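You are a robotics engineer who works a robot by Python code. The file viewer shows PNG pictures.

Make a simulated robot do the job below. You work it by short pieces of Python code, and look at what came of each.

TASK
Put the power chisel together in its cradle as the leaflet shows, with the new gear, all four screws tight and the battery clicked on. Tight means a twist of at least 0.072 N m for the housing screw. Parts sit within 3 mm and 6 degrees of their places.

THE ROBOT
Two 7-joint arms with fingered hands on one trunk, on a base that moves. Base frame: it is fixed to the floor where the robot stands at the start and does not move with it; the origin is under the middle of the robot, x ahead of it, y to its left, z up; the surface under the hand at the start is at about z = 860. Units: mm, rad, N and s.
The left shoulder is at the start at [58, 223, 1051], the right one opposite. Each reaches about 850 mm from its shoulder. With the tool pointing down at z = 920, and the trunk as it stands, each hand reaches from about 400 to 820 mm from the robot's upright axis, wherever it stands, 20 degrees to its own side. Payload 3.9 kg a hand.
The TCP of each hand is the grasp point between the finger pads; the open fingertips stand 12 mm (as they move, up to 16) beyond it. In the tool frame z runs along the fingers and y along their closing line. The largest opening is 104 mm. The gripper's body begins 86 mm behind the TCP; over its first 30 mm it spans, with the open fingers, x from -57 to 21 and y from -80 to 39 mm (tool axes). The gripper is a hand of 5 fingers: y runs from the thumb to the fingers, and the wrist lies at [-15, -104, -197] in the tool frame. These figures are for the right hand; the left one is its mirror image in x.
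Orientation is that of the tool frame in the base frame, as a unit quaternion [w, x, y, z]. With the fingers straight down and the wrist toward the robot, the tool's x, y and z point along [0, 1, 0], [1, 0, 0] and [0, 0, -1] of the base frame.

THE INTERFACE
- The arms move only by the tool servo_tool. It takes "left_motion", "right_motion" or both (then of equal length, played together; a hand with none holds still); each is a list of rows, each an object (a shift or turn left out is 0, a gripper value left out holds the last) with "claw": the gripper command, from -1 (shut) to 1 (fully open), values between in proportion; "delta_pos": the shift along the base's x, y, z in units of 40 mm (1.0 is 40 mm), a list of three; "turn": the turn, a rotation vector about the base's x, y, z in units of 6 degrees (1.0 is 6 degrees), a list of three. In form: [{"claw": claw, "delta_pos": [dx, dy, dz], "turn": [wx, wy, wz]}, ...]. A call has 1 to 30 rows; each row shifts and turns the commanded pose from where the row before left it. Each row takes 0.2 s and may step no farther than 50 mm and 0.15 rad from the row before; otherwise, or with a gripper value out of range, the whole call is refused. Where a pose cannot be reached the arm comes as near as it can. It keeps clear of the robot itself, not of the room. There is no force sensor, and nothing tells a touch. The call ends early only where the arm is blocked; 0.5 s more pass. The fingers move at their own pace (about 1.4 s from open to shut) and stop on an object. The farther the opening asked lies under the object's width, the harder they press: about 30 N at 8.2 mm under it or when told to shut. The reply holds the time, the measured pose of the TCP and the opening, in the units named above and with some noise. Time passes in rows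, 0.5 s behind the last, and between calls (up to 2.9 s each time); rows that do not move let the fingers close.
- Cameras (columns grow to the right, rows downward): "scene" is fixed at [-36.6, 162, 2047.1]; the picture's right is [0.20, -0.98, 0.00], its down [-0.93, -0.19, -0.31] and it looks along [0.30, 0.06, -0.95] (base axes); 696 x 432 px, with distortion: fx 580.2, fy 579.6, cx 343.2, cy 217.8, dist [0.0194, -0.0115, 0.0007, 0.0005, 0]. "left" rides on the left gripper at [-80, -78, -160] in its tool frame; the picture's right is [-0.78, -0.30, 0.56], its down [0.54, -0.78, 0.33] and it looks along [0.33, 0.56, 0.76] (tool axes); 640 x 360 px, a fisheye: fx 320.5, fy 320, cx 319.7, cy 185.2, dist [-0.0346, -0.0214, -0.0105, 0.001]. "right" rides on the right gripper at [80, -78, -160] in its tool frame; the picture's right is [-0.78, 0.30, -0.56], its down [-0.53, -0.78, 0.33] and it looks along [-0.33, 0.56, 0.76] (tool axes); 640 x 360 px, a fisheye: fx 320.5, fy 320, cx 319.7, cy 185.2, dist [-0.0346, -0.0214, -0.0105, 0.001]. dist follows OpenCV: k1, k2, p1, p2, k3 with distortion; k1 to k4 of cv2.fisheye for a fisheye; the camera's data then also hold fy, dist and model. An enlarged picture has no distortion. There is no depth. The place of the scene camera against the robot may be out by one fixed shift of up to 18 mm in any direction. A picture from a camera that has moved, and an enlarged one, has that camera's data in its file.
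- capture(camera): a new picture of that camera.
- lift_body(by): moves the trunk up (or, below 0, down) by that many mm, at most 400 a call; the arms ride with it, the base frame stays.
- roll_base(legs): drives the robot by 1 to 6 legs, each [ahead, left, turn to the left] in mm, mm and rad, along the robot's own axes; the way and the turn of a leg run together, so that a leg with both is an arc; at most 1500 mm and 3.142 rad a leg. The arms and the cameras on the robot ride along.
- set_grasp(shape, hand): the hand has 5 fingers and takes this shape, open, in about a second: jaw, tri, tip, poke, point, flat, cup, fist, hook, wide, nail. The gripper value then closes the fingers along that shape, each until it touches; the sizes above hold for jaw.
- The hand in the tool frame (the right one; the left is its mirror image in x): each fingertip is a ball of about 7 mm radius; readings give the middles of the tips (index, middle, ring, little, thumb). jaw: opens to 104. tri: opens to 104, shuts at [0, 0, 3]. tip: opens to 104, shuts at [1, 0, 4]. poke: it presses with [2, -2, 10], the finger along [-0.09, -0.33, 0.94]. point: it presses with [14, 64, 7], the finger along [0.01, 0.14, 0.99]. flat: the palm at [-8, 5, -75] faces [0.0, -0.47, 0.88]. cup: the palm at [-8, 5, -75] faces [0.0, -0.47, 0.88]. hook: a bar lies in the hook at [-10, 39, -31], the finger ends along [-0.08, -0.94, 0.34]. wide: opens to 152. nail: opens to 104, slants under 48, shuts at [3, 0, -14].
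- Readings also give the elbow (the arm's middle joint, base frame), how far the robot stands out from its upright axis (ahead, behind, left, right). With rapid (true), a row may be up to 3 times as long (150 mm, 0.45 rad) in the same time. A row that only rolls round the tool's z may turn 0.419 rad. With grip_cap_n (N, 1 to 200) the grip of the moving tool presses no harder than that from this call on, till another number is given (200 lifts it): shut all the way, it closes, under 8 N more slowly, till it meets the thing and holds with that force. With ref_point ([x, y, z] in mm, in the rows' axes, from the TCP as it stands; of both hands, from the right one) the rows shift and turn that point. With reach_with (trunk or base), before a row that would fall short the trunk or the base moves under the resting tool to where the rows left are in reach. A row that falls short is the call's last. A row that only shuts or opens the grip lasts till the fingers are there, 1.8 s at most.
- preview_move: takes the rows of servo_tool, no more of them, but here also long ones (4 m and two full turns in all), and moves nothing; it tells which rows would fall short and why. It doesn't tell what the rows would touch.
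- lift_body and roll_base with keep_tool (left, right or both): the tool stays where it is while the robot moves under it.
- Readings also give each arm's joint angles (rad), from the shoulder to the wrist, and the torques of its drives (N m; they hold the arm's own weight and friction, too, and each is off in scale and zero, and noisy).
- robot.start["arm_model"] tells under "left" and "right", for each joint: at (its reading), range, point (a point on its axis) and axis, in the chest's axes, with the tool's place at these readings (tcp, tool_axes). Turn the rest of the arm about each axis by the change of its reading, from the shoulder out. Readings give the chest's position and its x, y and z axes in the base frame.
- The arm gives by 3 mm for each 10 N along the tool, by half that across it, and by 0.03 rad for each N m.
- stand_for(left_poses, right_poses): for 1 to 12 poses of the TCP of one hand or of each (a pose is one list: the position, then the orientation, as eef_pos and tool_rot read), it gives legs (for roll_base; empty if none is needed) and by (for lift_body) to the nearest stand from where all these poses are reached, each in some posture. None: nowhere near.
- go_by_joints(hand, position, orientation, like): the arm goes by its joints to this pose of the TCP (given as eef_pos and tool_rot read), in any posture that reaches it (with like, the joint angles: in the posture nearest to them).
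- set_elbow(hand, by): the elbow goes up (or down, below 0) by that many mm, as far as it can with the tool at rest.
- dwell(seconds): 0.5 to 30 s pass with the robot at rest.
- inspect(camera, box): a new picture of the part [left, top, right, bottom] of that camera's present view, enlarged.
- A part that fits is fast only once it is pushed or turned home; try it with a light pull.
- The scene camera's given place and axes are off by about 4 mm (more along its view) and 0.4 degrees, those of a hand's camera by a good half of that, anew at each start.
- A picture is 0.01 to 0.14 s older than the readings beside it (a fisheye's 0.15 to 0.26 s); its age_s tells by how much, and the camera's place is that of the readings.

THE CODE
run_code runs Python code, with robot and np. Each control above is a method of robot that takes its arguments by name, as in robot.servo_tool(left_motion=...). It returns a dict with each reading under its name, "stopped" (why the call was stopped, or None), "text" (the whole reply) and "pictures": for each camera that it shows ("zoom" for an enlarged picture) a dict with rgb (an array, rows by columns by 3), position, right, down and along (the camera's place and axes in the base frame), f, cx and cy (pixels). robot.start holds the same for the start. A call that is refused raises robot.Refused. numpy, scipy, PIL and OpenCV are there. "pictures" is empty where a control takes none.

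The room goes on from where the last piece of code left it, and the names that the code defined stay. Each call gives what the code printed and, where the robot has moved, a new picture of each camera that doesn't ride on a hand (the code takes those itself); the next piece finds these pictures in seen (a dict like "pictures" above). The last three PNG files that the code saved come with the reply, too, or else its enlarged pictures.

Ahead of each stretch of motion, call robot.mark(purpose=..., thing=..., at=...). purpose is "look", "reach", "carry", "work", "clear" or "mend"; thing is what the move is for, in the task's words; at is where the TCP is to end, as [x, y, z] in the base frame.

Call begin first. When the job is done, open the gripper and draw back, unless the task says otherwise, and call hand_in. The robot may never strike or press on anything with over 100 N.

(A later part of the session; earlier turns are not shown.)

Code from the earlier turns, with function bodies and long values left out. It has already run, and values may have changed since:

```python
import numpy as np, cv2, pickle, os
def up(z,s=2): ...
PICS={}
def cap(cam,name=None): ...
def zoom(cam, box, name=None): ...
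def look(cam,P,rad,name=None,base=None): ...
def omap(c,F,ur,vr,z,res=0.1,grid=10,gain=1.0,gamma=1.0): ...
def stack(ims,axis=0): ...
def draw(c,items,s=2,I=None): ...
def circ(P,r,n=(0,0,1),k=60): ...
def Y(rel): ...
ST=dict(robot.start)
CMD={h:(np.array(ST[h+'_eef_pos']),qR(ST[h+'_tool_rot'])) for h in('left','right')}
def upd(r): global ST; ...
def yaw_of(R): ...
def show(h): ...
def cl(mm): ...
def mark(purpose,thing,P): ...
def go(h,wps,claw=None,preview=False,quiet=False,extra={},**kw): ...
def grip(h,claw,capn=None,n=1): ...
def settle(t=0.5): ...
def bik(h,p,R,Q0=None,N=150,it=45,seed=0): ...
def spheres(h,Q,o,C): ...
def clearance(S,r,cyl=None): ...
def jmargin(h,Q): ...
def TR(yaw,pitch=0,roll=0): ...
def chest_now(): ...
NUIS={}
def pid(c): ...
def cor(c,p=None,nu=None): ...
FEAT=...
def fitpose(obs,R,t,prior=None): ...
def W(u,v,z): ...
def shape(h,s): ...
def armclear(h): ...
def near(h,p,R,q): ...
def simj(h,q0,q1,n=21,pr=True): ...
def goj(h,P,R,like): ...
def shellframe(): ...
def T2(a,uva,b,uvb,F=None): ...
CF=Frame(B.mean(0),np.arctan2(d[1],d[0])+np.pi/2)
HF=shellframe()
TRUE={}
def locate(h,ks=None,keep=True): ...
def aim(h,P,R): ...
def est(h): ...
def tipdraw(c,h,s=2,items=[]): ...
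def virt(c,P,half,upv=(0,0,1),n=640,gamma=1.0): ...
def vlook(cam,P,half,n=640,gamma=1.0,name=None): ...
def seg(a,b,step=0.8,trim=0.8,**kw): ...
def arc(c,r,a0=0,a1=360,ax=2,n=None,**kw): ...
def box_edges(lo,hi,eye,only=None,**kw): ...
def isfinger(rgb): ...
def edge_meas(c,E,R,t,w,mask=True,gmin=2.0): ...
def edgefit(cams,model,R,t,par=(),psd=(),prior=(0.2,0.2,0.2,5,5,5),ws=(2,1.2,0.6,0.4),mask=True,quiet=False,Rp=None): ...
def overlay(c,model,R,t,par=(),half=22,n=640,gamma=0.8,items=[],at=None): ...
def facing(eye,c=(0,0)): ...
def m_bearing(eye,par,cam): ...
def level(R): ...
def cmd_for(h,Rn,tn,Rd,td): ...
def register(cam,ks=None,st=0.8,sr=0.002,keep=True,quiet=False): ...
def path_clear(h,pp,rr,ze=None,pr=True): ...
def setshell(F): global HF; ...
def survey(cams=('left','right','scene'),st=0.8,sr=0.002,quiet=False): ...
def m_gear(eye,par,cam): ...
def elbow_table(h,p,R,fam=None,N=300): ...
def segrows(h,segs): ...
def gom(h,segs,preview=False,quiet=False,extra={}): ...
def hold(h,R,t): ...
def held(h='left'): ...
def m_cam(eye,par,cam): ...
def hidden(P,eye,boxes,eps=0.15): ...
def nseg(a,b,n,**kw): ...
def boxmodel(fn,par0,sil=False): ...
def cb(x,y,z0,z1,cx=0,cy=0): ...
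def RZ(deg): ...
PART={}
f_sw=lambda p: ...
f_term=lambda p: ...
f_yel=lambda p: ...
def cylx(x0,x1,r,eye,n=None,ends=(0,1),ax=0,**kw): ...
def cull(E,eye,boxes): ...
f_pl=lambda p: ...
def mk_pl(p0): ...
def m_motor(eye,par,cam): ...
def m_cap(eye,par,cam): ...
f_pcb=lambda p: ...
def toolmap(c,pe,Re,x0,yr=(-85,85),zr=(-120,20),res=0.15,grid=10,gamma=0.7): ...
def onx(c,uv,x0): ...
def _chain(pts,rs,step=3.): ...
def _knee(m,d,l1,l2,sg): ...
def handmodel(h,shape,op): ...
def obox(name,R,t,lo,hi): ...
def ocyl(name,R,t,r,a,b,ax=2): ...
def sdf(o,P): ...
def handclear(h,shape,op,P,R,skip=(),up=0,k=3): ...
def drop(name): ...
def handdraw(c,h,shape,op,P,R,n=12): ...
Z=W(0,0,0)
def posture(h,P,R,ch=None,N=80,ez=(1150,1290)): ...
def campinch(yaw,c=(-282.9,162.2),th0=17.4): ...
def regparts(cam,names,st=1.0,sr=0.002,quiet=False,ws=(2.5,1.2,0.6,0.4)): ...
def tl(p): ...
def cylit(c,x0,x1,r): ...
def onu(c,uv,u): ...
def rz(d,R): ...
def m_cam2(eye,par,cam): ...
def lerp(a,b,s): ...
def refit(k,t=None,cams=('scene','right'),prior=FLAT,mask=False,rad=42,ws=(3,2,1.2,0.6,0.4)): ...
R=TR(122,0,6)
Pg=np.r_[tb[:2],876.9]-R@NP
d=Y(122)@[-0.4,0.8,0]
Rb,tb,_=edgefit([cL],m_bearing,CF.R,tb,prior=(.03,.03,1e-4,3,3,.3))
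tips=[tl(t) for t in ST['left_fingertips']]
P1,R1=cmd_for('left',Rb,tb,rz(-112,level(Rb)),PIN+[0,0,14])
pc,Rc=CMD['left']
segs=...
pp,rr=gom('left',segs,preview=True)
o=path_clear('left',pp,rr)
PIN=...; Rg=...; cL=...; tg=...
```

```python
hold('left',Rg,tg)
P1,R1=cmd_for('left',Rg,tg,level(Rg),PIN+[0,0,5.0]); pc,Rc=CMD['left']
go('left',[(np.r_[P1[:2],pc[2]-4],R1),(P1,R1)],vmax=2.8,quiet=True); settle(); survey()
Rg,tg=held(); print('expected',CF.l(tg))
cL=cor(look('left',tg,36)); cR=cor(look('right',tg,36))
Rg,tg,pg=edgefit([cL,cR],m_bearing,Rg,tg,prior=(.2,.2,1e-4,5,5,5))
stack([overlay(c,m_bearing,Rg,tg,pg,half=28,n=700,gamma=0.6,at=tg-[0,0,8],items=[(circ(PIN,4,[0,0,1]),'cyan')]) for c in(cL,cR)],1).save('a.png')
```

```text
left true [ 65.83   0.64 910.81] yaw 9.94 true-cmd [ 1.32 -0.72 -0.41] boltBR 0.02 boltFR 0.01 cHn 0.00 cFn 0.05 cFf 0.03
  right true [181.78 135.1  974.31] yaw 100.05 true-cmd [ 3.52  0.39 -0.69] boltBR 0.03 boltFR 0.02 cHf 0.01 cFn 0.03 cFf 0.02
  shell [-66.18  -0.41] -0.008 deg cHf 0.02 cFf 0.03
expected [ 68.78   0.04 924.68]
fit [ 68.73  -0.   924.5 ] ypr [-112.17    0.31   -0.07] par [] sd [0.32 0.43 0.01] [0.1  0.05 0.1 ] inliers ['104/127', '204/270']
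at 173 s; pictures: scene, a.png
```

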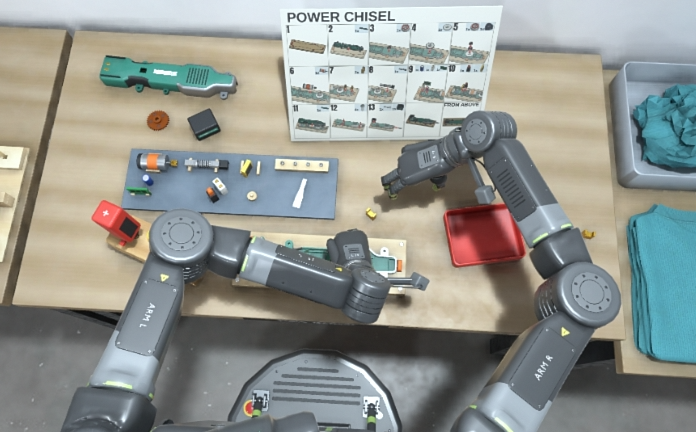

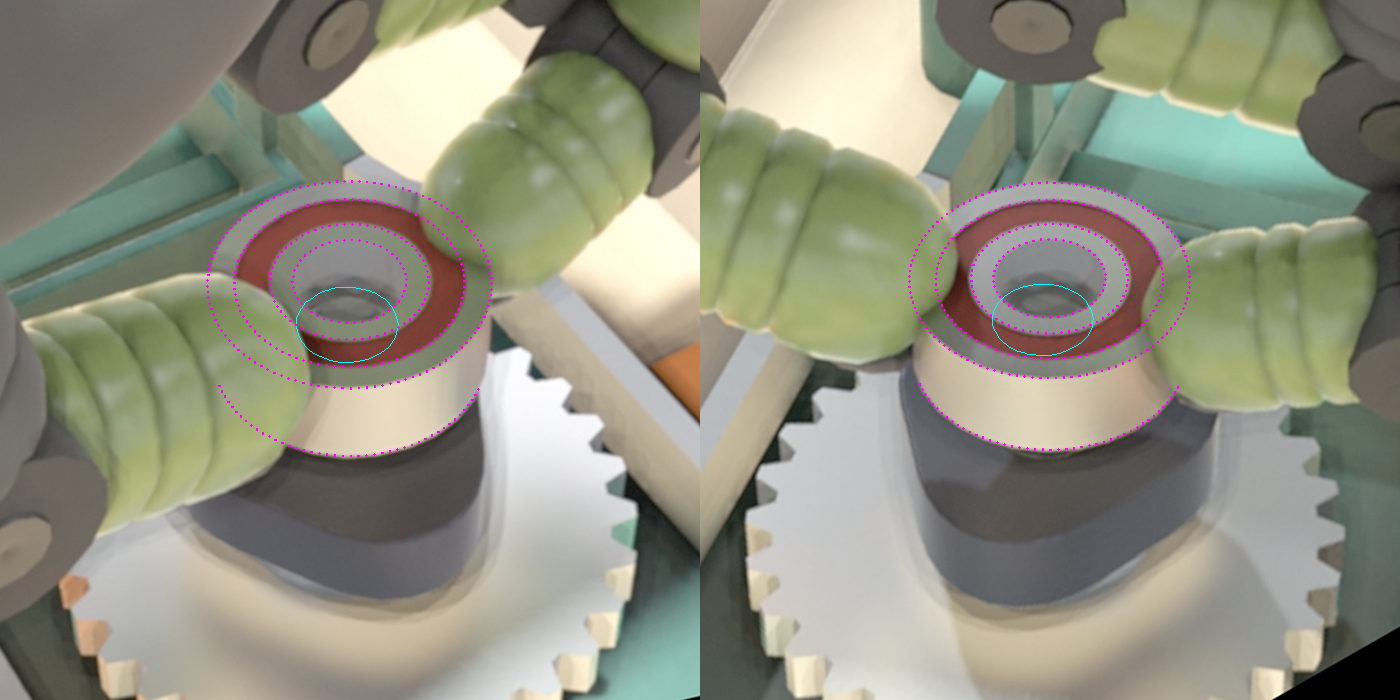

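```python
pc,Rc=CMD['left']; d=CF.R@[0.35,-0.35,0]
go('left',[(pc+d+[0,0,-6.6],Rc)],vmax=4,quiet=True)
mark('clear','second bearing',CMD['left'][0]+[0,0,45])
grip('left',cl(32)); settle(); survey()
tg=PIN+[0,0,-3.5]; cL=cor(look('left',tg,36)); cR=cor(look('right',tg,36))
Rg,tg,pg=edgefit([cL,cR],m_bearing,CF.R,tg,prior=(.1,.1,1e-4,3,3,3))
stack([overlay(c,m_bearing,Rg,tg,pg,half=28,n=700,gamma=0.6,at=tg-[0,0,8],items=[(circ(PIN,4,[0,0,1]),'cyan')]) for c in(cL,cR)],1).save('a.png')
up(zoom('scene',[284,62,334,106]),2).save('b.png')
omap(cor(PICS['Scr']) if False else cor(look('right',HF.w([63,0,890]),60)),HF,(20,110),(-42,42),893,res=0.09,grid=5,gamma=0.7).save('c.png')
```

```text
left t 175.9 uvz [ 66.11   0.77 904.  ] yaw 9.97 err [ 1.25 -0.24 -0.62] [-0.15  0.24  0.04] open 31.6 nail stopped None
   q [ 1.24 -0.05 -1.75  1.67  0.63 -1.78  1.88] tau [13.6  -2.    5.    1.68 -0.68 -0.54 -0.01] elbow [-206.  -64. 1143.]
   tips [[-1.8, 22.9, -13.0], [8.5, -4.3, -46.9], [25.1, -6.0, -57.3], [35.8, -8.9, -62.7], [-2.7, -23.8, -15.3]]
  left true [ 66.04   0.48 904.45] yaw 9.96 true-cmd [ 1.18 -0.53 -0.17] boltBR 0.02 boltFR 0.02 cHn 0.00 cFn 0.03 cFf 0.04
  right true [181.7  135.12 974.18] yaw 100.06 true-cmd [ 3.44  0.41 -0.82] boltBR 0.04 boltFR 0.02 cHf 0.01 cFn 0.03 cFf 0.02
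  shell [-66.16  -0.35] 0.041 deg cHf 0.02 cFf 0.03
fit [ 69.18   0.04 916.71] ypr [ 0.   -0.25 -0.04] par [] sd [0.31 0.24 0.01] [0.06 0.02 0.07] inliers ['181/242', '227/322']
at 176 s; pictures: scene, a.png, b.png, c.png
```

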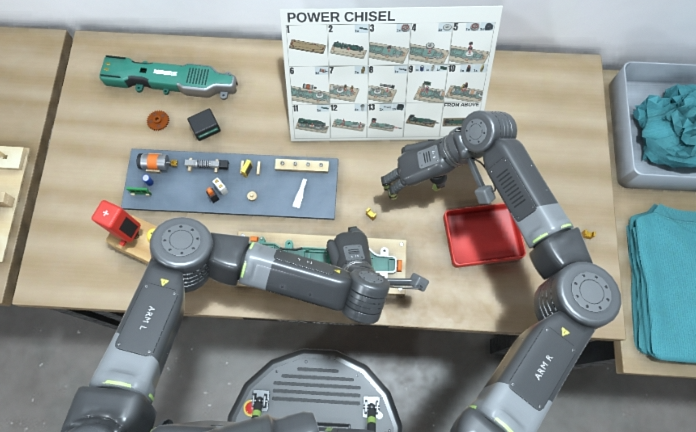

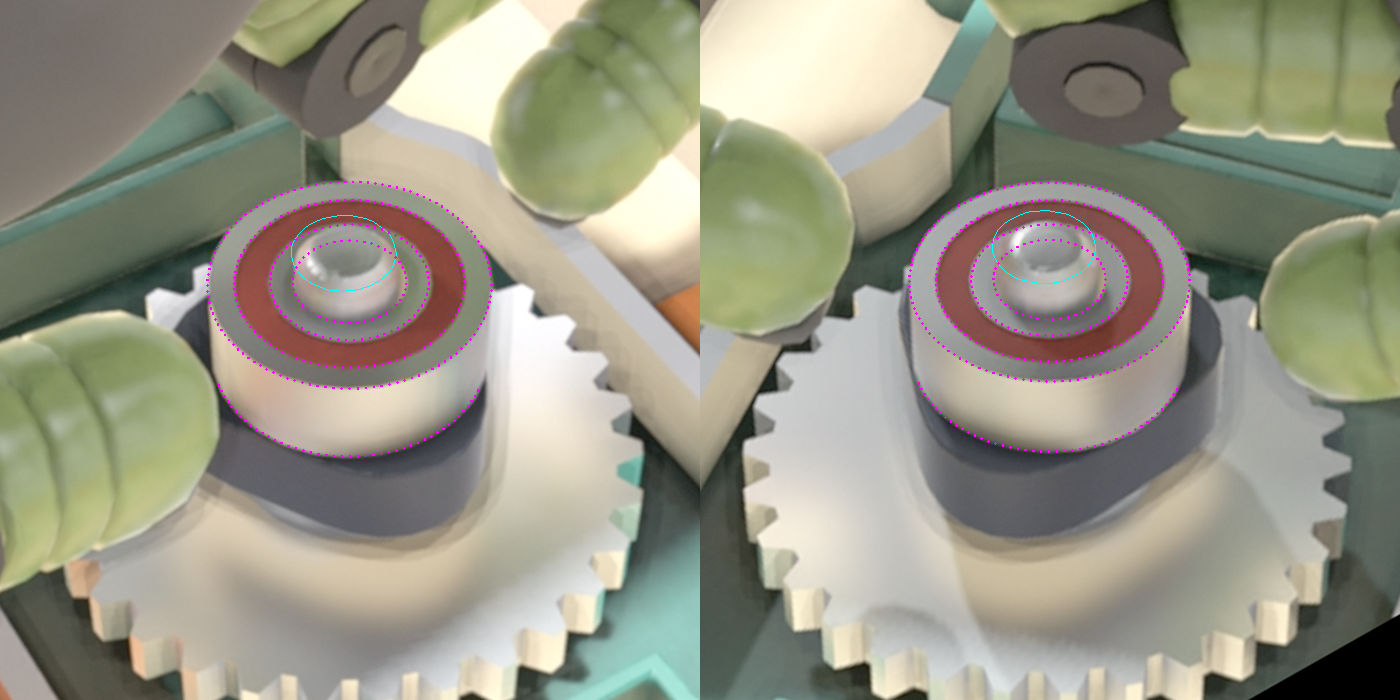

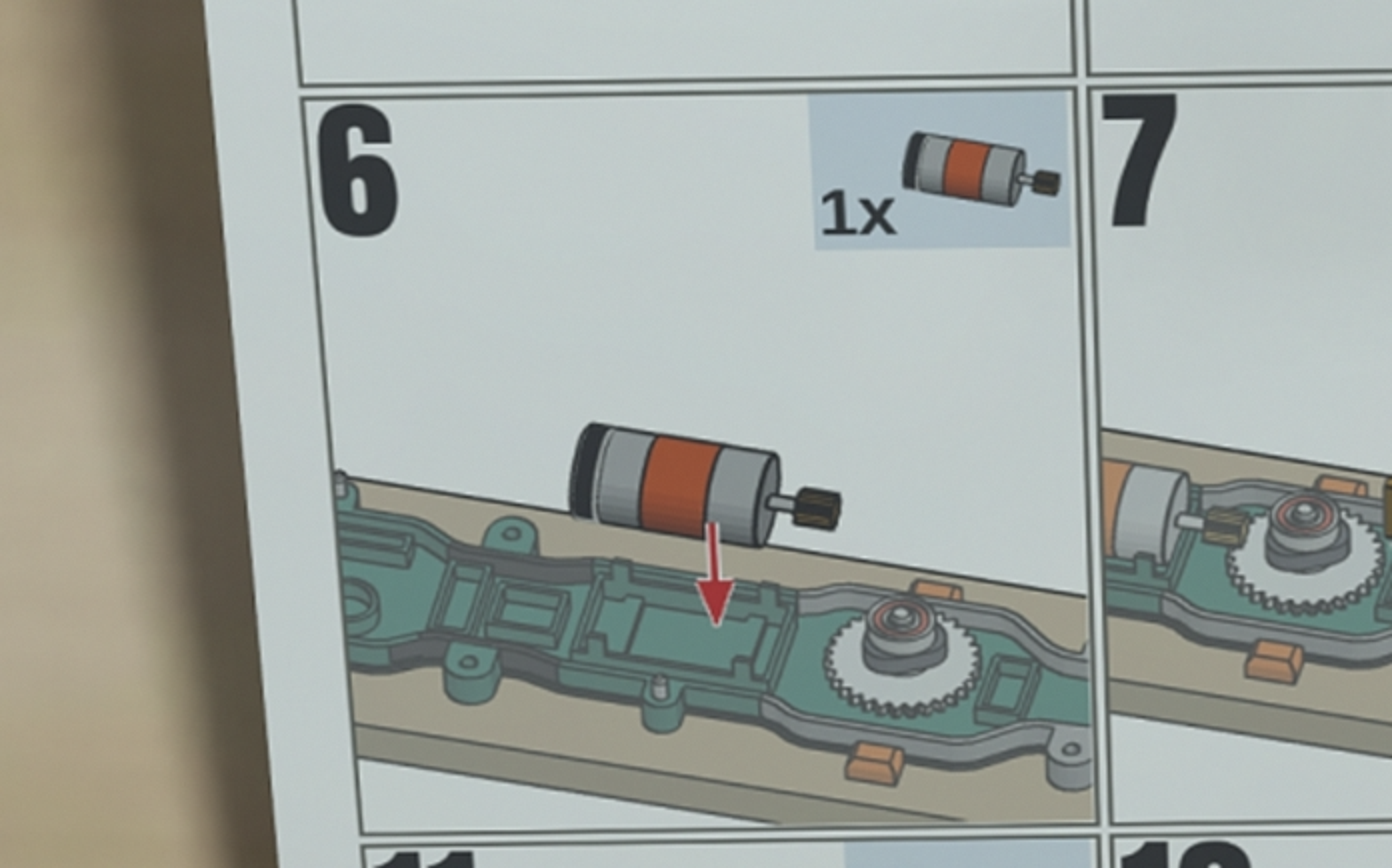

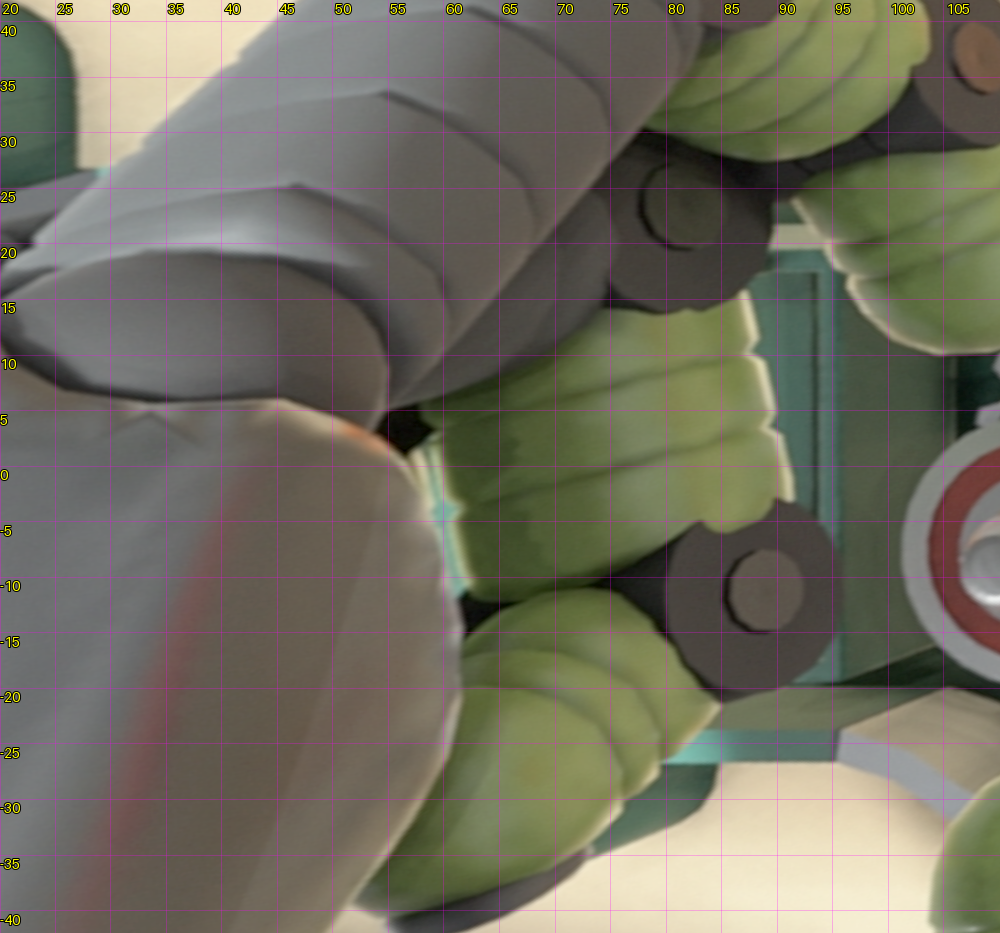

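```python
o,C=chest_now(); q=np.array(ST['left_joint angles']); S,r=spheres('left',q,o,C); Sw=CF.w(S[0])
cs=cor(cap('scene')); draw(cs,[(circ(p,rr_,p-cs['position']),'red') for p,rr_ in zip(Sw,r)],s=2).crop((150,380,950,860)).resize((1400,840)).save('a.png')
cs=cor(look('scene',W(-385,195,880),50)); omap(cs,CF,(-415,-340),(165,232),880,res=0.08,grid=5,gamma=0.7).save('b.png')
Rm,tm,pm=PART['motor']; Cm=tm+Rm@[-29.7,0,0]
for nm,R,P in(('side',TR(0.4),Cm+[0,0,4.3]),('side p5',TR(0.4,5),Cm+[0,0,6]),('side r-6',TR(0.4,0,-6),Cm+[0,0,5]),('end-90',TR(-89.6),Cm+[0,0,16]),('end+90',TR(90.4),Cm+[0,0,16])):
    print(nm); elbow_table('left',CF.l(P),R,N=200)
```

```text
side
  elbow [-491. -181. 1166.] clr -10 margin 1.17 [ 1.13  0.93 -1.4   1.34  0.99 -0.76  0.61]
  elbow [-492. -173. 1187.] clr -8 margin 0.97 [ 1.25  0.93 -1.59  1.34  1.04 -0.69  0.68]
  elbow [-490. -164. 1211.] clr -4 margin 0.74 [ 1.39  0.92 -1.83  1.34  1.09 -0.61  0.75]
  elbow [-481. -150. 1243.] clr -0 margin 0.44 [ 1.57  0.87 -2.12  1.34  1.15 -0.49  0.86]
  elbow [-469. -138. 1265.] clr 2 margin 0.23 [ 1.68  0.82 -2.33  1.34  1.18 -0.4   0.95]
  elbow [-450. -123. 1291.] clr 3 margin 0.00 [ 1.78  0.72 -2.57  1.34  1.2  -0.28  1.09]
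side p5
  elbow [-479. -172. 1152.] clr -3 margin 1.11 [ 1.07  0.87 -1.25  1.27  1.05 -0.9   0.47]
  elbow [-482. -167. 1173.] clr 2 margin 1.13 [ 1.19  0.89 -1.44  1.27  1.12 -0.83  0.52]
  elbow [-483. -160. 1195.] clr 7 margin 0.92 [ 1.31  0.89 -1.65  1.27  1.19 -0.75  0.57]
  elbow [-480. -152. 1216.] clr 10 margin 0.72 [ 1.42  0.88 -1.84  1.27  1.26 -0.68  0.61]
  elbow [-468. -137. 1252.] clr 15 margin 0.38 [ 1.61  0.82 -2.19  1.27  1.4  -0.53  0.67]
  elbow [-455. -125. 1275.] clr 18 margin 0.17 [ 1.71  0.75 -2.39  1.27  1.51 -0.43  0.7 ]
side r-6
  elbow [-490. -192. 1142.] clr 1 margin 1.21 [ 0.98  0.92 -1.16  1.3   1.09 -0.77  0.46]
  elbow [-495. -185. 1169.] clr 3 margin 1.16 [ 1.13  0.95 -1.41  1.3   1.16 -0.68  0.52]
  elbow [-496. -176. 1194.] clr 5 margin 0.91 [ 1.28  0.95 -1.65  1.3   1.23 -0.59  0.58]
  elbow [-492. -166. 1218.] clr 8 margin 0.67 [ 1.43  0.93 -1.9   1.3   1.3  -0.5   0.64]
  elbow [-484. -153. 1245.] clr 10 margin 0.40 [ 1.58  0.89 -2.16  1.3   1.39 -0.39  0.7 ]
  elbow [-456. -128. 1287.] clr 12 margin 0.00 [ 1.77  0.75 -2.57  1.3   1.58 -0.19  0.76]
end-90
none
end+90
  elbow [-377.  -96. 1142.] clr -6 margin 0.28 [ 1.17  0.48 -1.25  0.95  0.62 -1.73  1.98]
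  elbow [-382.  -89. 1170.] clr 10 margin 0.36 [ 1.28  0.5  -1.51  0.95  0.84 -1.65  2.07]
  elbow [-376.  -77. 1213.] clr 36 margin 0.50 [ 1.46  0.48 -1.92  0.95  1.16 -1.51  2.16]
  elbow [-367.  -70. 1233.] clr 49 margin 0.44 [ 1.54  0.45 -2.13  0.95  1.32 -1.42  2.19]
at 176 s; pictures: a.png, b.png
```

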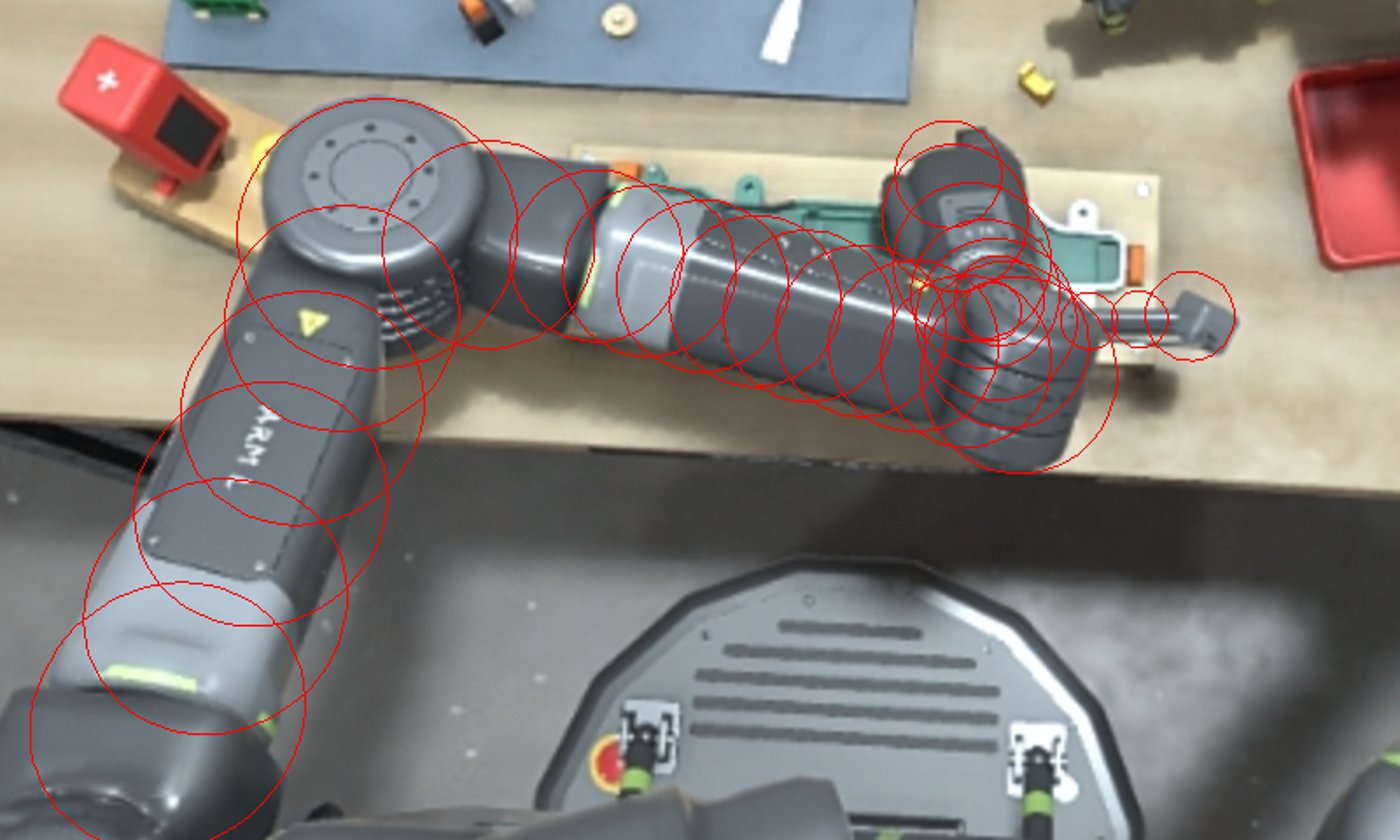

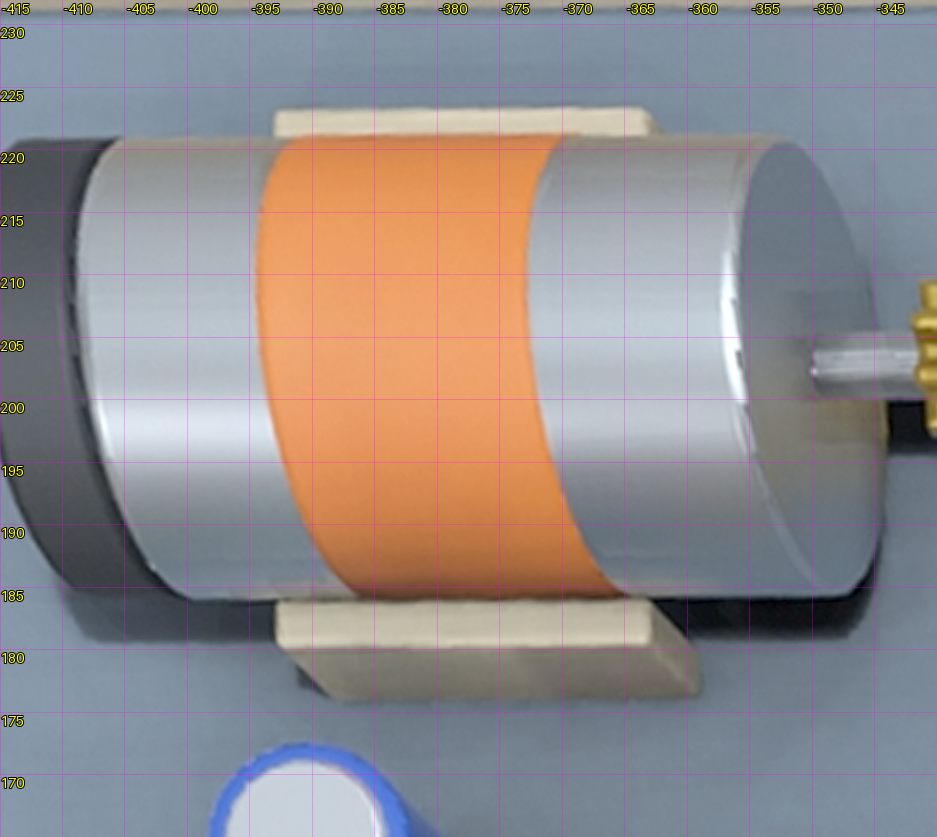

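```python
obox('chock1',CF.R,Z,[-392.5,179.8,869.6],[-362.5,183.8,881]); obox('chock2',CF.R,Z,[-392.5,218.8,869.6],[-362.5,222.8,881]); ocyl('motor.p',Rm,tm,6.8,9.2,22,0)
def allsol(h,P,R,N=300,ez=(1140,1330)):
    o,C=chest_now(); Q=bik(h,C.T@(P-o),C.T@R,N=N)
    if not len(Q): print('  none'); return
    S,r=spheres(h,Q,o,C); c=clearance(S,r); m=jmargin(h,Q); e=S[:,5,2]
    for sg in(-1,1):
        idx=[i for i in np.argsort(e) if np.sign(Q[i,5])==sg and abs(Q[i,2])>0.5 and Q[i,2]*(1 if h=='right' else -1)>0 and ez[0]<e[i]<ez[1]]; last=-1e9
        for i in idx:
            if e[i]>last+30: last=e[i]; print('  elbow',S[i,5].round(0),'clr %.0f margin %.2f'%(c[i],m[i]),Q[i])
TT=np.array([0,0,3.7])
for roll,pitch in((15,0),(25,0),(35,0),(25,8)):
    R=TR(-89.6,pitch,roll); R_=TR(-89.6,0,roll); P=Cm-11.8*R_[:,2]-R@TT
    print('roll',roll,pitch,handclear('left','tri',66,P,R,('motor.b',),up=40,k=3)); allsol('left',P,R)
for roll in(0,15,25):
    R=TR(-90,0,roll); P=HF.w([63.15,0,902.5])-11.8*R[:,2]-R@TT; print('seat',roll); allsol('left',P,R)
```

```text
roll 15 0 [(0.2, 'motor.p', 'index'), (22.1, 'plunger.b', 'index'), (22.2, 'chock1', 'index')]
  elbow [-440. -139. 1141.] clr 41 margin 0.68 [ 1.08  0.7  -0.98  0.72  1.84 -1.31 -1.86]
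  elbow [-450. -131. 1179.] clr 54 margin 0.59 [ 1.27  0.75 -1.52  0.72  2.27 -1.17 -1.94]
  elbow [-445. -120. 1210.] clr 55 margin 0.20 [ 1.43  0.73 -1.97  0.72  2.66 -1.09 -2.06]
  elbow [-440. -138. 1141.] clr 40 margin 0.68 [ 1.08  0.7  -0.98  0.72 -1.31  1.31  1.28]
  elbow [-449. -133. 1174.] clr 52 margin 0.68 [ 1.24  0.75 -1.45  0.72 -0.93  1.19  1.21]
  elbow [-445. -120. 1211.] clr 55 margin 0.57 [ 1.43  0.73 -1.99  0.72 -0.47  1.09  1.08]
  elbow [-422. -100. 1244.] clr 55 margin 0.01 [ 1.59  0.62 -2.56  0.72  0.09  1.05  0.88]
roll 25 0 [(0.2, 'motor.p', 'index'), (21.1, 'chock1', 'index'), (22.2, 'plunger.b', 'index')]
  elbow [-477. -175. 1142.] clr 43 margin 0.88 [ 1.02  0.86 -1.09  0.97  1.99 -1.06 -1.92]
  elbow [-483. -166. 1178.] clr 43 margin 0.57 [ 1.21  0.89 -1.51  0.97  2.29 -0.94 -2.01]
  elbow [-481. -154. 1210.] clr 43 margin 0.26 [ 1.4   0.88 -1.88  0.97  2.6  -0.86 -2.13]
  elbow [-476. -175. 1140.] clr 43 margin 0.94 [ 1.01  0.85 -1.07  0.97 -1.17  1.07  1.23]
  elbow [-483. -168. 1171.] clr 43 margin 0.94 [ 1.17  0.89 -1.42  0.97 -0.91  0.97  1.16]
  elbow [-481. -155. 1206.] clr 43 margin 0.72 [ 1.38  0.88 -1.84  0.97 -0.58  0.87  1.03]
  elbow [-470. -139. 1239.] clr 43 margin 0.32 [ 1.56  0.82 -2.25  0.97 -0.2   0.82  0.85]
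roll 35 0 [(0.2, 'motor.p', 'index'), (20.0, 'chock1', 'index'), (22.3, 'plunger.b', 'index')]
  elbow [-498. -205. 1141.] clr 38 margin 0.77 [ 0.94  0.96 -1.12  1.14  2.09 -0.85 -2.04]
  elbow [-503. -195. 1173.] clr 38 margin 0.52 [ 1.14  0.99 -1.47  1.14  2.35 -0.75 -2.15]
  elbow [-499. -175. 1218.] clr 38 margin 0.07 [ 1.43  0.96 -1.99  1.14  2.8  -0.65 -2.38]
  elbow [-475. -144. 1263.] clr 38 margin 0.00 [ 1.68  0.83 -2.53  1.14 -2.86 -0.64 -2.75]
  elbow [-500. -203. 1148.] clr 38 margin 1.10 [ 0.97  0.97 -1.18  1.14 -1.    0.82  1.08]
  elbow [-504. -191. 1184.] clr 38 margin 0.98 [ 1.2   0.99 -1.59  1.14 -0.7   0.72  0.95]
  elbow [-498. -172. 1222.] clr 38 margin 0.53 [ 1.45  0.96 -2.04  1.14 -0.3   0.64  0.73]
  elbow [-482. -151. 1254.] clr 38 margin 0.14 [ 1.64  0.87 -2.42  1.14  0.14  0.63  0.47]
roll 25 8 [(-5.2, 'motor.p', 'middle'), (18.2, 'chock1', 'index'), (18.5, 'plunger.b', 'middle')]
  elbow [-479. -176. 1145.] clr 28 margin 0.97 [ 1.03  0.86 -1.1   1.08  1.79 -1.03 -1.78]
  elbow [-485. -168. 1178.] clr 28 margin 0.84 [ 1.2   0.9  -1.45  1.08  2.02 -0.91 -1.83]
  elbow [-484. -158. 1209.] clr 28 margin 0.59 [ 1.38  0.89 -1.79  1.08  2.27 -0.81 -1.91]
  elbow [-468. -137. 1254.] clr 28 margin 0.11 [ 1.63  0.81 -2.29  1.08  2.75 -0.7  -2.14]
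  elbow [-478. -176. 1144.] clr 28 margin 0.97 [ 1.02  0.86 -1.1   1.08 -1.36  1.04  1.37]
  elbow [-485. -169. 1175.] clr 28 margin 1.04 [ 1.19  0.9  -1.42  1.08 -1.14  0.92  1.32]
  elbow [-484. -158. 1207.] clr 28 margin 0.80 [ 1.37  0.9  -1.77  1.08 -0.89  0.82  1.23]
  elbow [-476. -145. 1238.] clr 28 margin 0.46 [ 1.55  0.85 -2.11  1.08 -0.59  0.73  1.1 ]
  elbow [-455. -125. 1273.] clr 28 margin 0.06 [ 1.71  0.75 -2.51  1.08 -0.13  0.67  0.85]
seat 0
  elbow [-387.  -97. 1153.] clr 41 margin 0.75 [ 1.22  0.52 -1.56  1.76  1.49 -0.86 -0.42]
  elbow [-385.  -86. 1186.] clr 56 margin 0.75 [ 1.35  0.51 -1.72  1.76  1.57 -0.74 -0.41]
  elbow [-377.  -76. 1219.] clr 75 margin 0.68 [ 1.48  0.49 -1.89  1.76  1.67 -0.62 -0.42]
  elbow [-356.  -66. 1269.] clr 99 margin 0.44 [ 1.66  0.41 -2.13  1.76  1.89 -0.43 -0.51]
  elbow [-313.  -60. 1325.] clr 122 margin 0.17 [ 1.84  0.26 -2.4   1.76  2.51 -0.22 -0.96]
  elbow [-386. -101. 1142.] clr 35 margin 0.29 [ 1.18  0.52 -1.5   1.76 -1.68  0.9   2.72]
  elbow [-380.  -79. 1209.] clr 70 margin 0.28 [ 1.44  0.5  -1.84  1.76 -1.5   0.65  2.72]
  elbow [-365.  -69. 1251.] clr 90 margin 0.32 [ 1.59  0.44 -2.04  1.76 -1.34  0.5   2.68]
  elbow [-330.  -61. 1307.] clr 115 margin 0.26 [ 1.78  0.32 -2.31  1.76 -0.93  0.29  2.42]
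seat 15
  elbow [-401. -106. 1150.] clr 48 margin 0.55 [ 1.2   0.57 -1.61  1.96  1.03 -0.79 -0.17]
  elbow [-398.  -94. 1180.] clr 59 margin 0.55 [ 1.33  0.56 -1.75  1.96  1.04 -0.7  -0.09]
  elbow [-389.  -83. 1215.] clr 75 margin 0.55 [ 1.46  0.53 -1.92  1.96  1.03 -0.58  0.02]
  elbow [-377.  -74. 1246.] clr 88 margin 0.51 [ 1.58  0.48 -2.05  1.96  0.99 -0.48  0.15]
  elbow [-345.  -64. 1299.] clr 111 margin 0.28 [ 1.76  0.37 -2.28  1.96  0.79 -0.31  0.5 ]
  elbow [-317.  -62. 1330.] clr 123 margin 0.15 [ 1.86  0.28 -2.41  1.96  0.45 -0.23  0.94]
  elbow [-400. -101. 1163.] clr 52 margin 0.00 [ 1.26  0.57 -1.67  1.96 -2.1   0.75  3.  ]
  elbow [-378.  -75. 1244.] clr 88 margin 0.00 [ 1.57  0.48 -2.05  1.96 -2.15  0.49 -3.  ]
  elbow [-357.  -67. 1282.] clr 104 margin 0.21 [ 1.7   0.41 -2.21  1.96 -2.25  0.37 -2.79]
  elbow [-330.  -63. 1316.] clr 118 margin 0.21 [ 1.82  0.32 -2.35  1.96 -2.5   0.26 -2.44]
seat 25
  elbow [-406. -112. 1143.] clr 51 margin 0.45 [ 1.18  0.59 -1.66  2.07  0.7  -0.8  -0.01]
  elbow [-399.  -95. 1181.] clr 63 margin 0.45 [ 1.33  0.56 -1.84  2.07  0.65 -0.71  0.16]
  elbow [-383.  -78. 1229.] clr 83 margin 0.45 [ 1.52  0.5  -2.04  2.07  0.55 -0.61  0.4 ]
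  elbow [-360.  -67. 1269.] clr 100 margin 0.35 [ 1.66  0.42 -2.21  2.07  0.41 -0.53  0.67]
  elbow [-332.  -61. 1305.] clr 116 margin 0.21 [ 1.78  0.32 -2.36  2.07  0.22 -0.48  0.98]
  elbow [-400.  -97. 1177.] clr 62 margin 0.00 [ 1.32  0.57 -1.82  2.07 -2.48  0.72 -3.  ]
  elbow [-388.  -82. 1216.] clr 77 margin 0.19 [ 1.47  0.52 -1.99  2.07 -2.56  0.63 -2.81]
  elbow [-370.  -71. 1253.] clr 93 margin 0.20 [ 1.6   0.46 -2.15  2.07 -2.67  0.56 -2.59]
  elbow [-349.  -64. 1284.] clr 107 margin 0.06 [ 1.71  0.38 -2.27  2.07 -2.8   0.51 -2.35]
at 176 s; pictures: none, as the robot has not moved
```

```python
code='''
def worst_clear(h,pp,rr,ez=(1135,1260),step=1):
    """least clearance to the drivers over the elbow's places, pose by pose"""
    o,C=chest_now(); q0=np.array(ST[h+'_joint angles']); out=[]
    for p,R in list(zip(pp,rr))[::step]:
        Q=bik(h,C.T@(p-o),C.T@R,N=120,it=25)
        if not len(Q): out.append(np.nan); continue
        S,r=spheres(h,Q,o,C); e=S[:,5,2]; ok=(np.abs(Q[:,0]-q0[0])<1.6)&(np.sign(Q[:,2])==np.sign(q0[2]))&(e>ez[0])&(e<ez[1])
        out.append(clearance(S[ok],r).min() if ok.any() else np.nan)
    print('worst clr',np.array(out).round(0)); return np.array(out)
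'''
exec(code); open('lib.py','a').write(code)
R=TR(-89.6,0,22); Pg=Cm-12.2*R[:,2]-R@TT
pc,Rc=CMD['left']; TRUE['left']=(CF.R@[1,-0.5,-0.8],np.eye(3)); P1,R1=aim('left',Pg+[0,0,62],R)
wps=[(pc+[0,0,28],Rc),(W(20,35,985),TR(-2,0,6)),(W(-170,150,1030),TR(-45,0,8)),(W(-345,198,1020),TR(-84,0,17)),(P1+[0,0,25],R1),(P1,R1)]
pp,rr=go('left',wps,preview=True,wmax=0.14); o=path_clear('left',pp,rr); worst_clear('left',pp,rr); print(CF.l(pp).round(0))
```

```text
18 rows: every row is in reach
left fingertips at the last pose, as now bent (base frame): [[358.0, 654.0, 975.0], [351.0, 680.0, 1011.0], [362.0, 684.0, 1025.0], [370.0, 687.0, 1035.0], [350.0, 700.0, 977.0]]
clr [ 60.  65.  72.  79.  77.  81.  93. 108. 113. 112. 108. 103.  96.  65.  51.  51.  51.  48.  47.] 
margin [0.23 0.2  0.21 0.28 0.39 0.52 0.59 0.61 0.65 0.72 0.79 0.87 0.97 1.02 0.89 0.8  0.76 0.73 0.73] 
elbow z [1143. 1152. 1173. 1191. 1206. 1218. 1227. 1235. 1241. 1245. 1246. 1244. 1240. 1234. 1228. 1223. 1212. 1200. 1195.] 
q end [ 1.27  0.92 -1.37  1.02  2.14 -1.11 -1.82]
worst clr [83. 60. 74. 33. 50. 35. 34. 49. 58. 55. 51. 61. 52. 59. 51. 51. 51. 48. 47.]
[[  65.    1.  905.]
 [  65.    1.  923.]
 [  56.    8.  955.]
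 [  33.   25.  977.]
 [   7.   44.  991.]
 [ -21.   64. 1003.]
 [ -49.   84. 1012.]
 [ -79.  103. 1020.]
 [-109.  122. 1025.]
 [-141.  138. 1029.]
 [-174.  151. 1030.]
 [-208.  163. 1030.]
 [-242.  173. 1029.]
 [-277.  183. 1027.]
 [-311.  192. 1024.]
 [-343.  198. 1020.]
 [-373.  196. 1002.]
 [-378.  194.  977.]
 [-378.  194.  964.]]
at 176 s; pictures: scene
```

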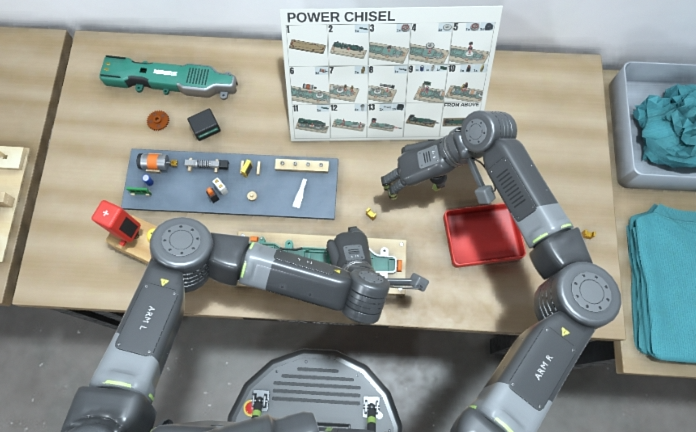

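```python
mark('reach','motor',Pg)
go('left',wps,wmax=0.14); shape('left','tri'); settle(); print('arm',armclear('left'))
survey(('right',),quiet=True); regparts('left',['cap','motor','pcb','plunger','term','switch'])
pe,Re=est('left'); cL=cor(look('left',Cm+[0,0,10],75)); cR=cor(look('right',Cm+[0,0,35],75))
Rm2,tm2,_=edgefit([cL,cR],m_motor,Rm,tm,pm,psd=[.01,.3,.3,.3],prior=(1e-4,.02,.05,3,3,1))
print('want',CF.l(Pg))
stack([overlay(c,m_motor,Rm2,tm2,pm,half=60,n=700,gamma=0.6,at=Cm+[0,0,15]) for c in(cL,cR)],1).save('a.png')
up(cap('left'),2).save('b.png')
```

```text
left t 181.1 uvz [-379.01  195.51  962.6 ] yaw -89.70 err [-0.61  1.3  -1.72] [ 0.09  0.11 -0.1 ] open 31.6 nail stopped None
   q [ 1.21  0.91 -1.24  1.04  2.04 -1.14 -1.78] tau [15.51  3.48  5.09  1.16  0.64  0.13  0.07] elbow [-489. -172. 1179.]
   tips [[-1.8, 22.9, -13.0], [8.5, -4.3, -46.9], [25.8, -7.1, -54.6], [35.6, -8.3, -62.1], [-2.7, -23.8, -15.3]]
arm 47.45629750251693
  left true [-378.76  196.54  963.86] yaw -89.77 true-cmd [-0.36  2.33 -0.46] cap 98/128 motor 225/269 pcb 223/272 plunger 262/315 term 168/268 switch 148/296
fit [-346.75  199.79  888.88] ypr [ 0.39 -0.44 -0.  ] par [17.07 59.69 16.1  37.18] sd [0.01 0.09 0.1 ] [0.11 0.06 0.06 0.01 0.12 0.12 0.12] inliers ['74/224', '136/253']
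want [-377.4   193.71  901.52]
at 191 s; pictures: scene, a.png, b.png
```

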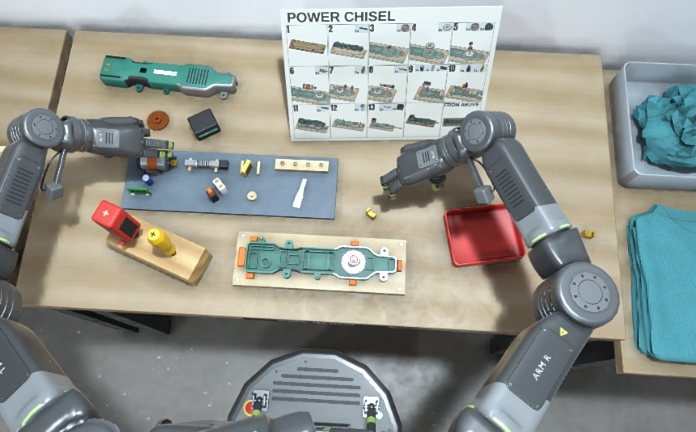

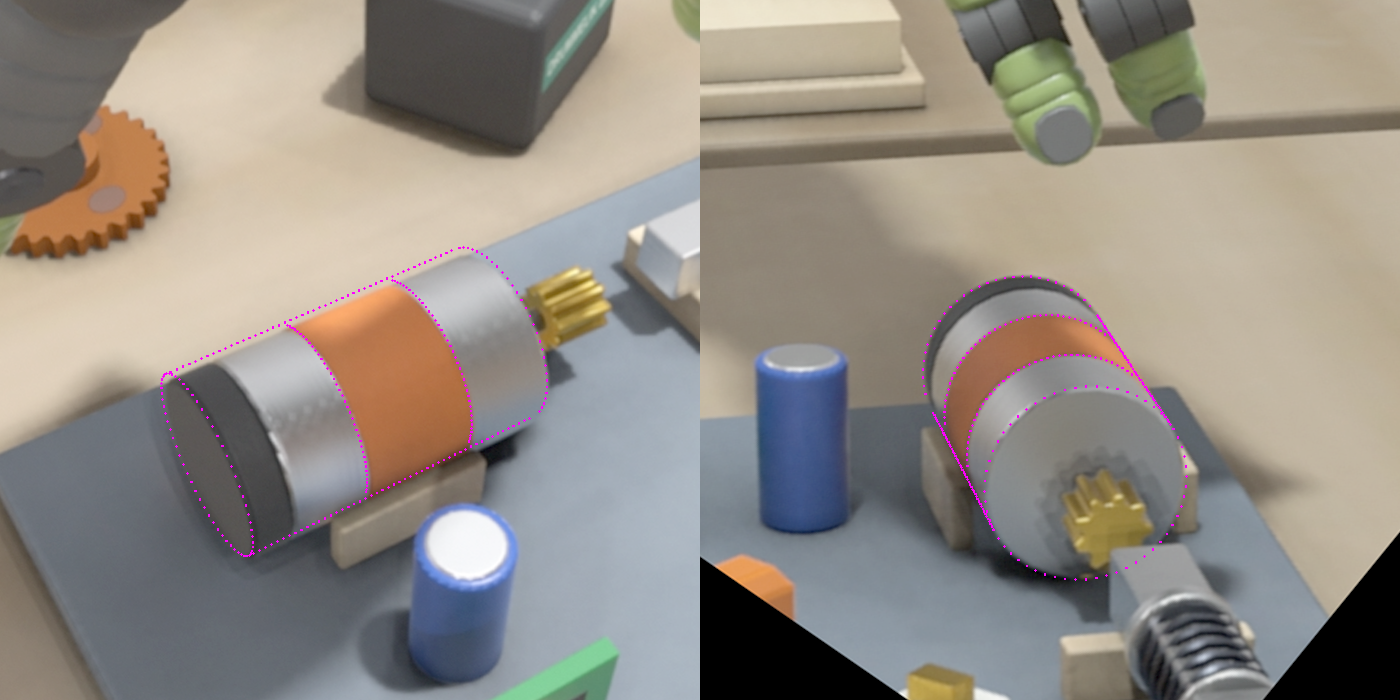

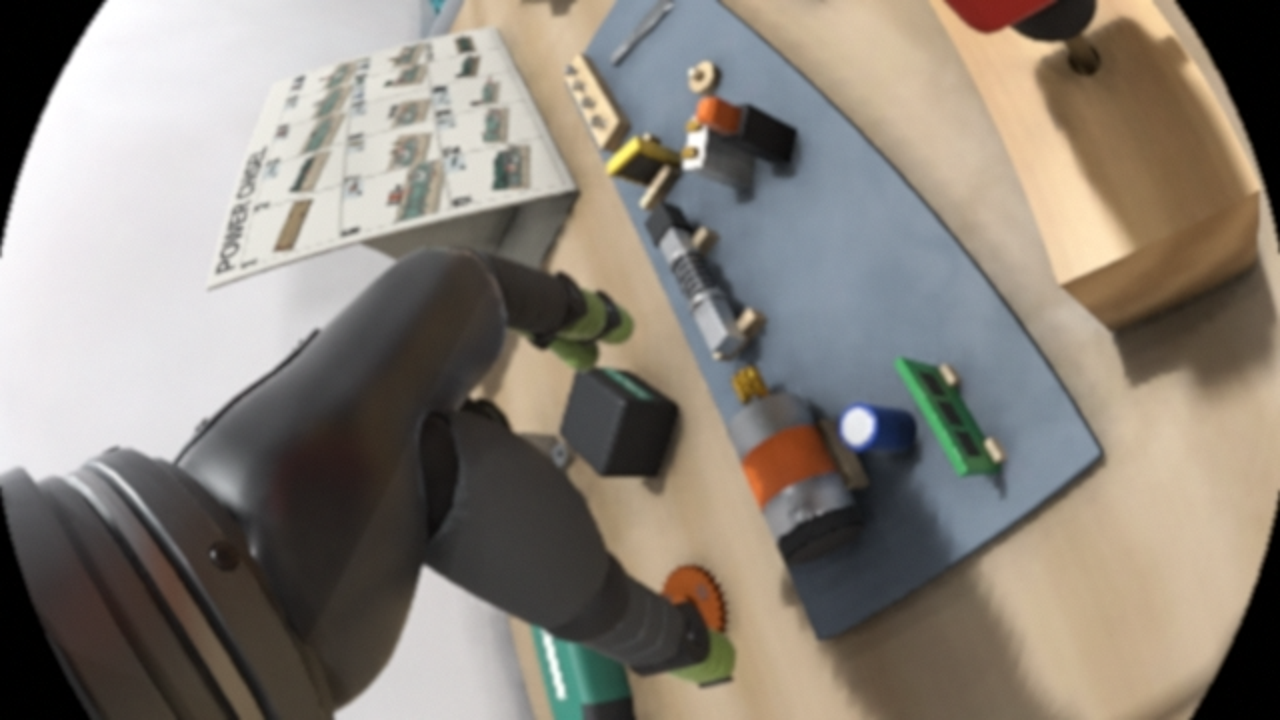

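```python
show('left')
for i in range(3):
    c=cap('left'); print(CF.l(c['position']),c['along'],c.get('age_s'),pid(c) in NUIS)
survey(('right',),quiet=True); regparts('left',['cap','motor','pcb','plunger','term','switch'])
pe,Re=est('left'); cL=cor(look('left',Cm+[0,0,10],75)); cR=cor(look('right',Cm+[0,0,35],75)); print(pid(cL) in NUIS,pid(cR) in NUIS)
Rm2,tm2,_=edgefit([cL,cR],m_motor,Rm,tm,pm,psd=[.01,.3,.3,.3],prior=(1e-4,.02,.05,3,3,1))
stack([overlay(c,m_motor,Rm2,tm2,pm,half=60,n=700,gamma=0.6,at=Cm+[0,0,15]) for c in(cL,cR)],1).save('a.png')
```

```text
left t 182.6 uvz [-378.9   195.59  962.8 ] yaw -89.70 err [-0.5   1.39 -1.52] [ 0.09  0.11 -0.1 ] open 97.3 tri stopped None
   q [ 1.22  0.91 -1.24  1.04  2.04 -1.14 -1.78] tau [15.24  4.12  5.05  1.2   0.73  0.11  0.  ] elbow [-489. -172. 1179.]
   tips [[-7.8, 59.2, 2.6], [9.3, 59.0, 4.9], [25.8, -7.1, -54.6], [35.6, -8.3, -62.1], [0.1, -58.7, 2.4]]
[-456.41   61.11 1081.4 ] [ 0.67 -0.46 -0.58] 0.254 False
[-456.41   61.11 1081.4 ] [ 0.67 -0.46 -0.58] 0.261 False
[-456.41   61.11 1081.4 ] [ 0.67 -0.46 -0.58] 0.234 False
  left true [-378.64  196.61  963.73] yaw -89.79 true-cmd [-0.24  2.4  -0.59] cap 103/128 motor 229/269 pcb 238/273 plunger 266/317 term 175/268 switch 146/296
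False False
fit [-346.36  199.68  887.26] ypr [ 0.19 -0.38  0.  ] par [17.07 59.71 16.06 37.14] sd [0.01 0.09 0.08] [0.1  0.05 0.06 0.01 0.12 0.11 0.11] inliers ['159/247', '147/262']
at 200 s; pictures: a.png
```

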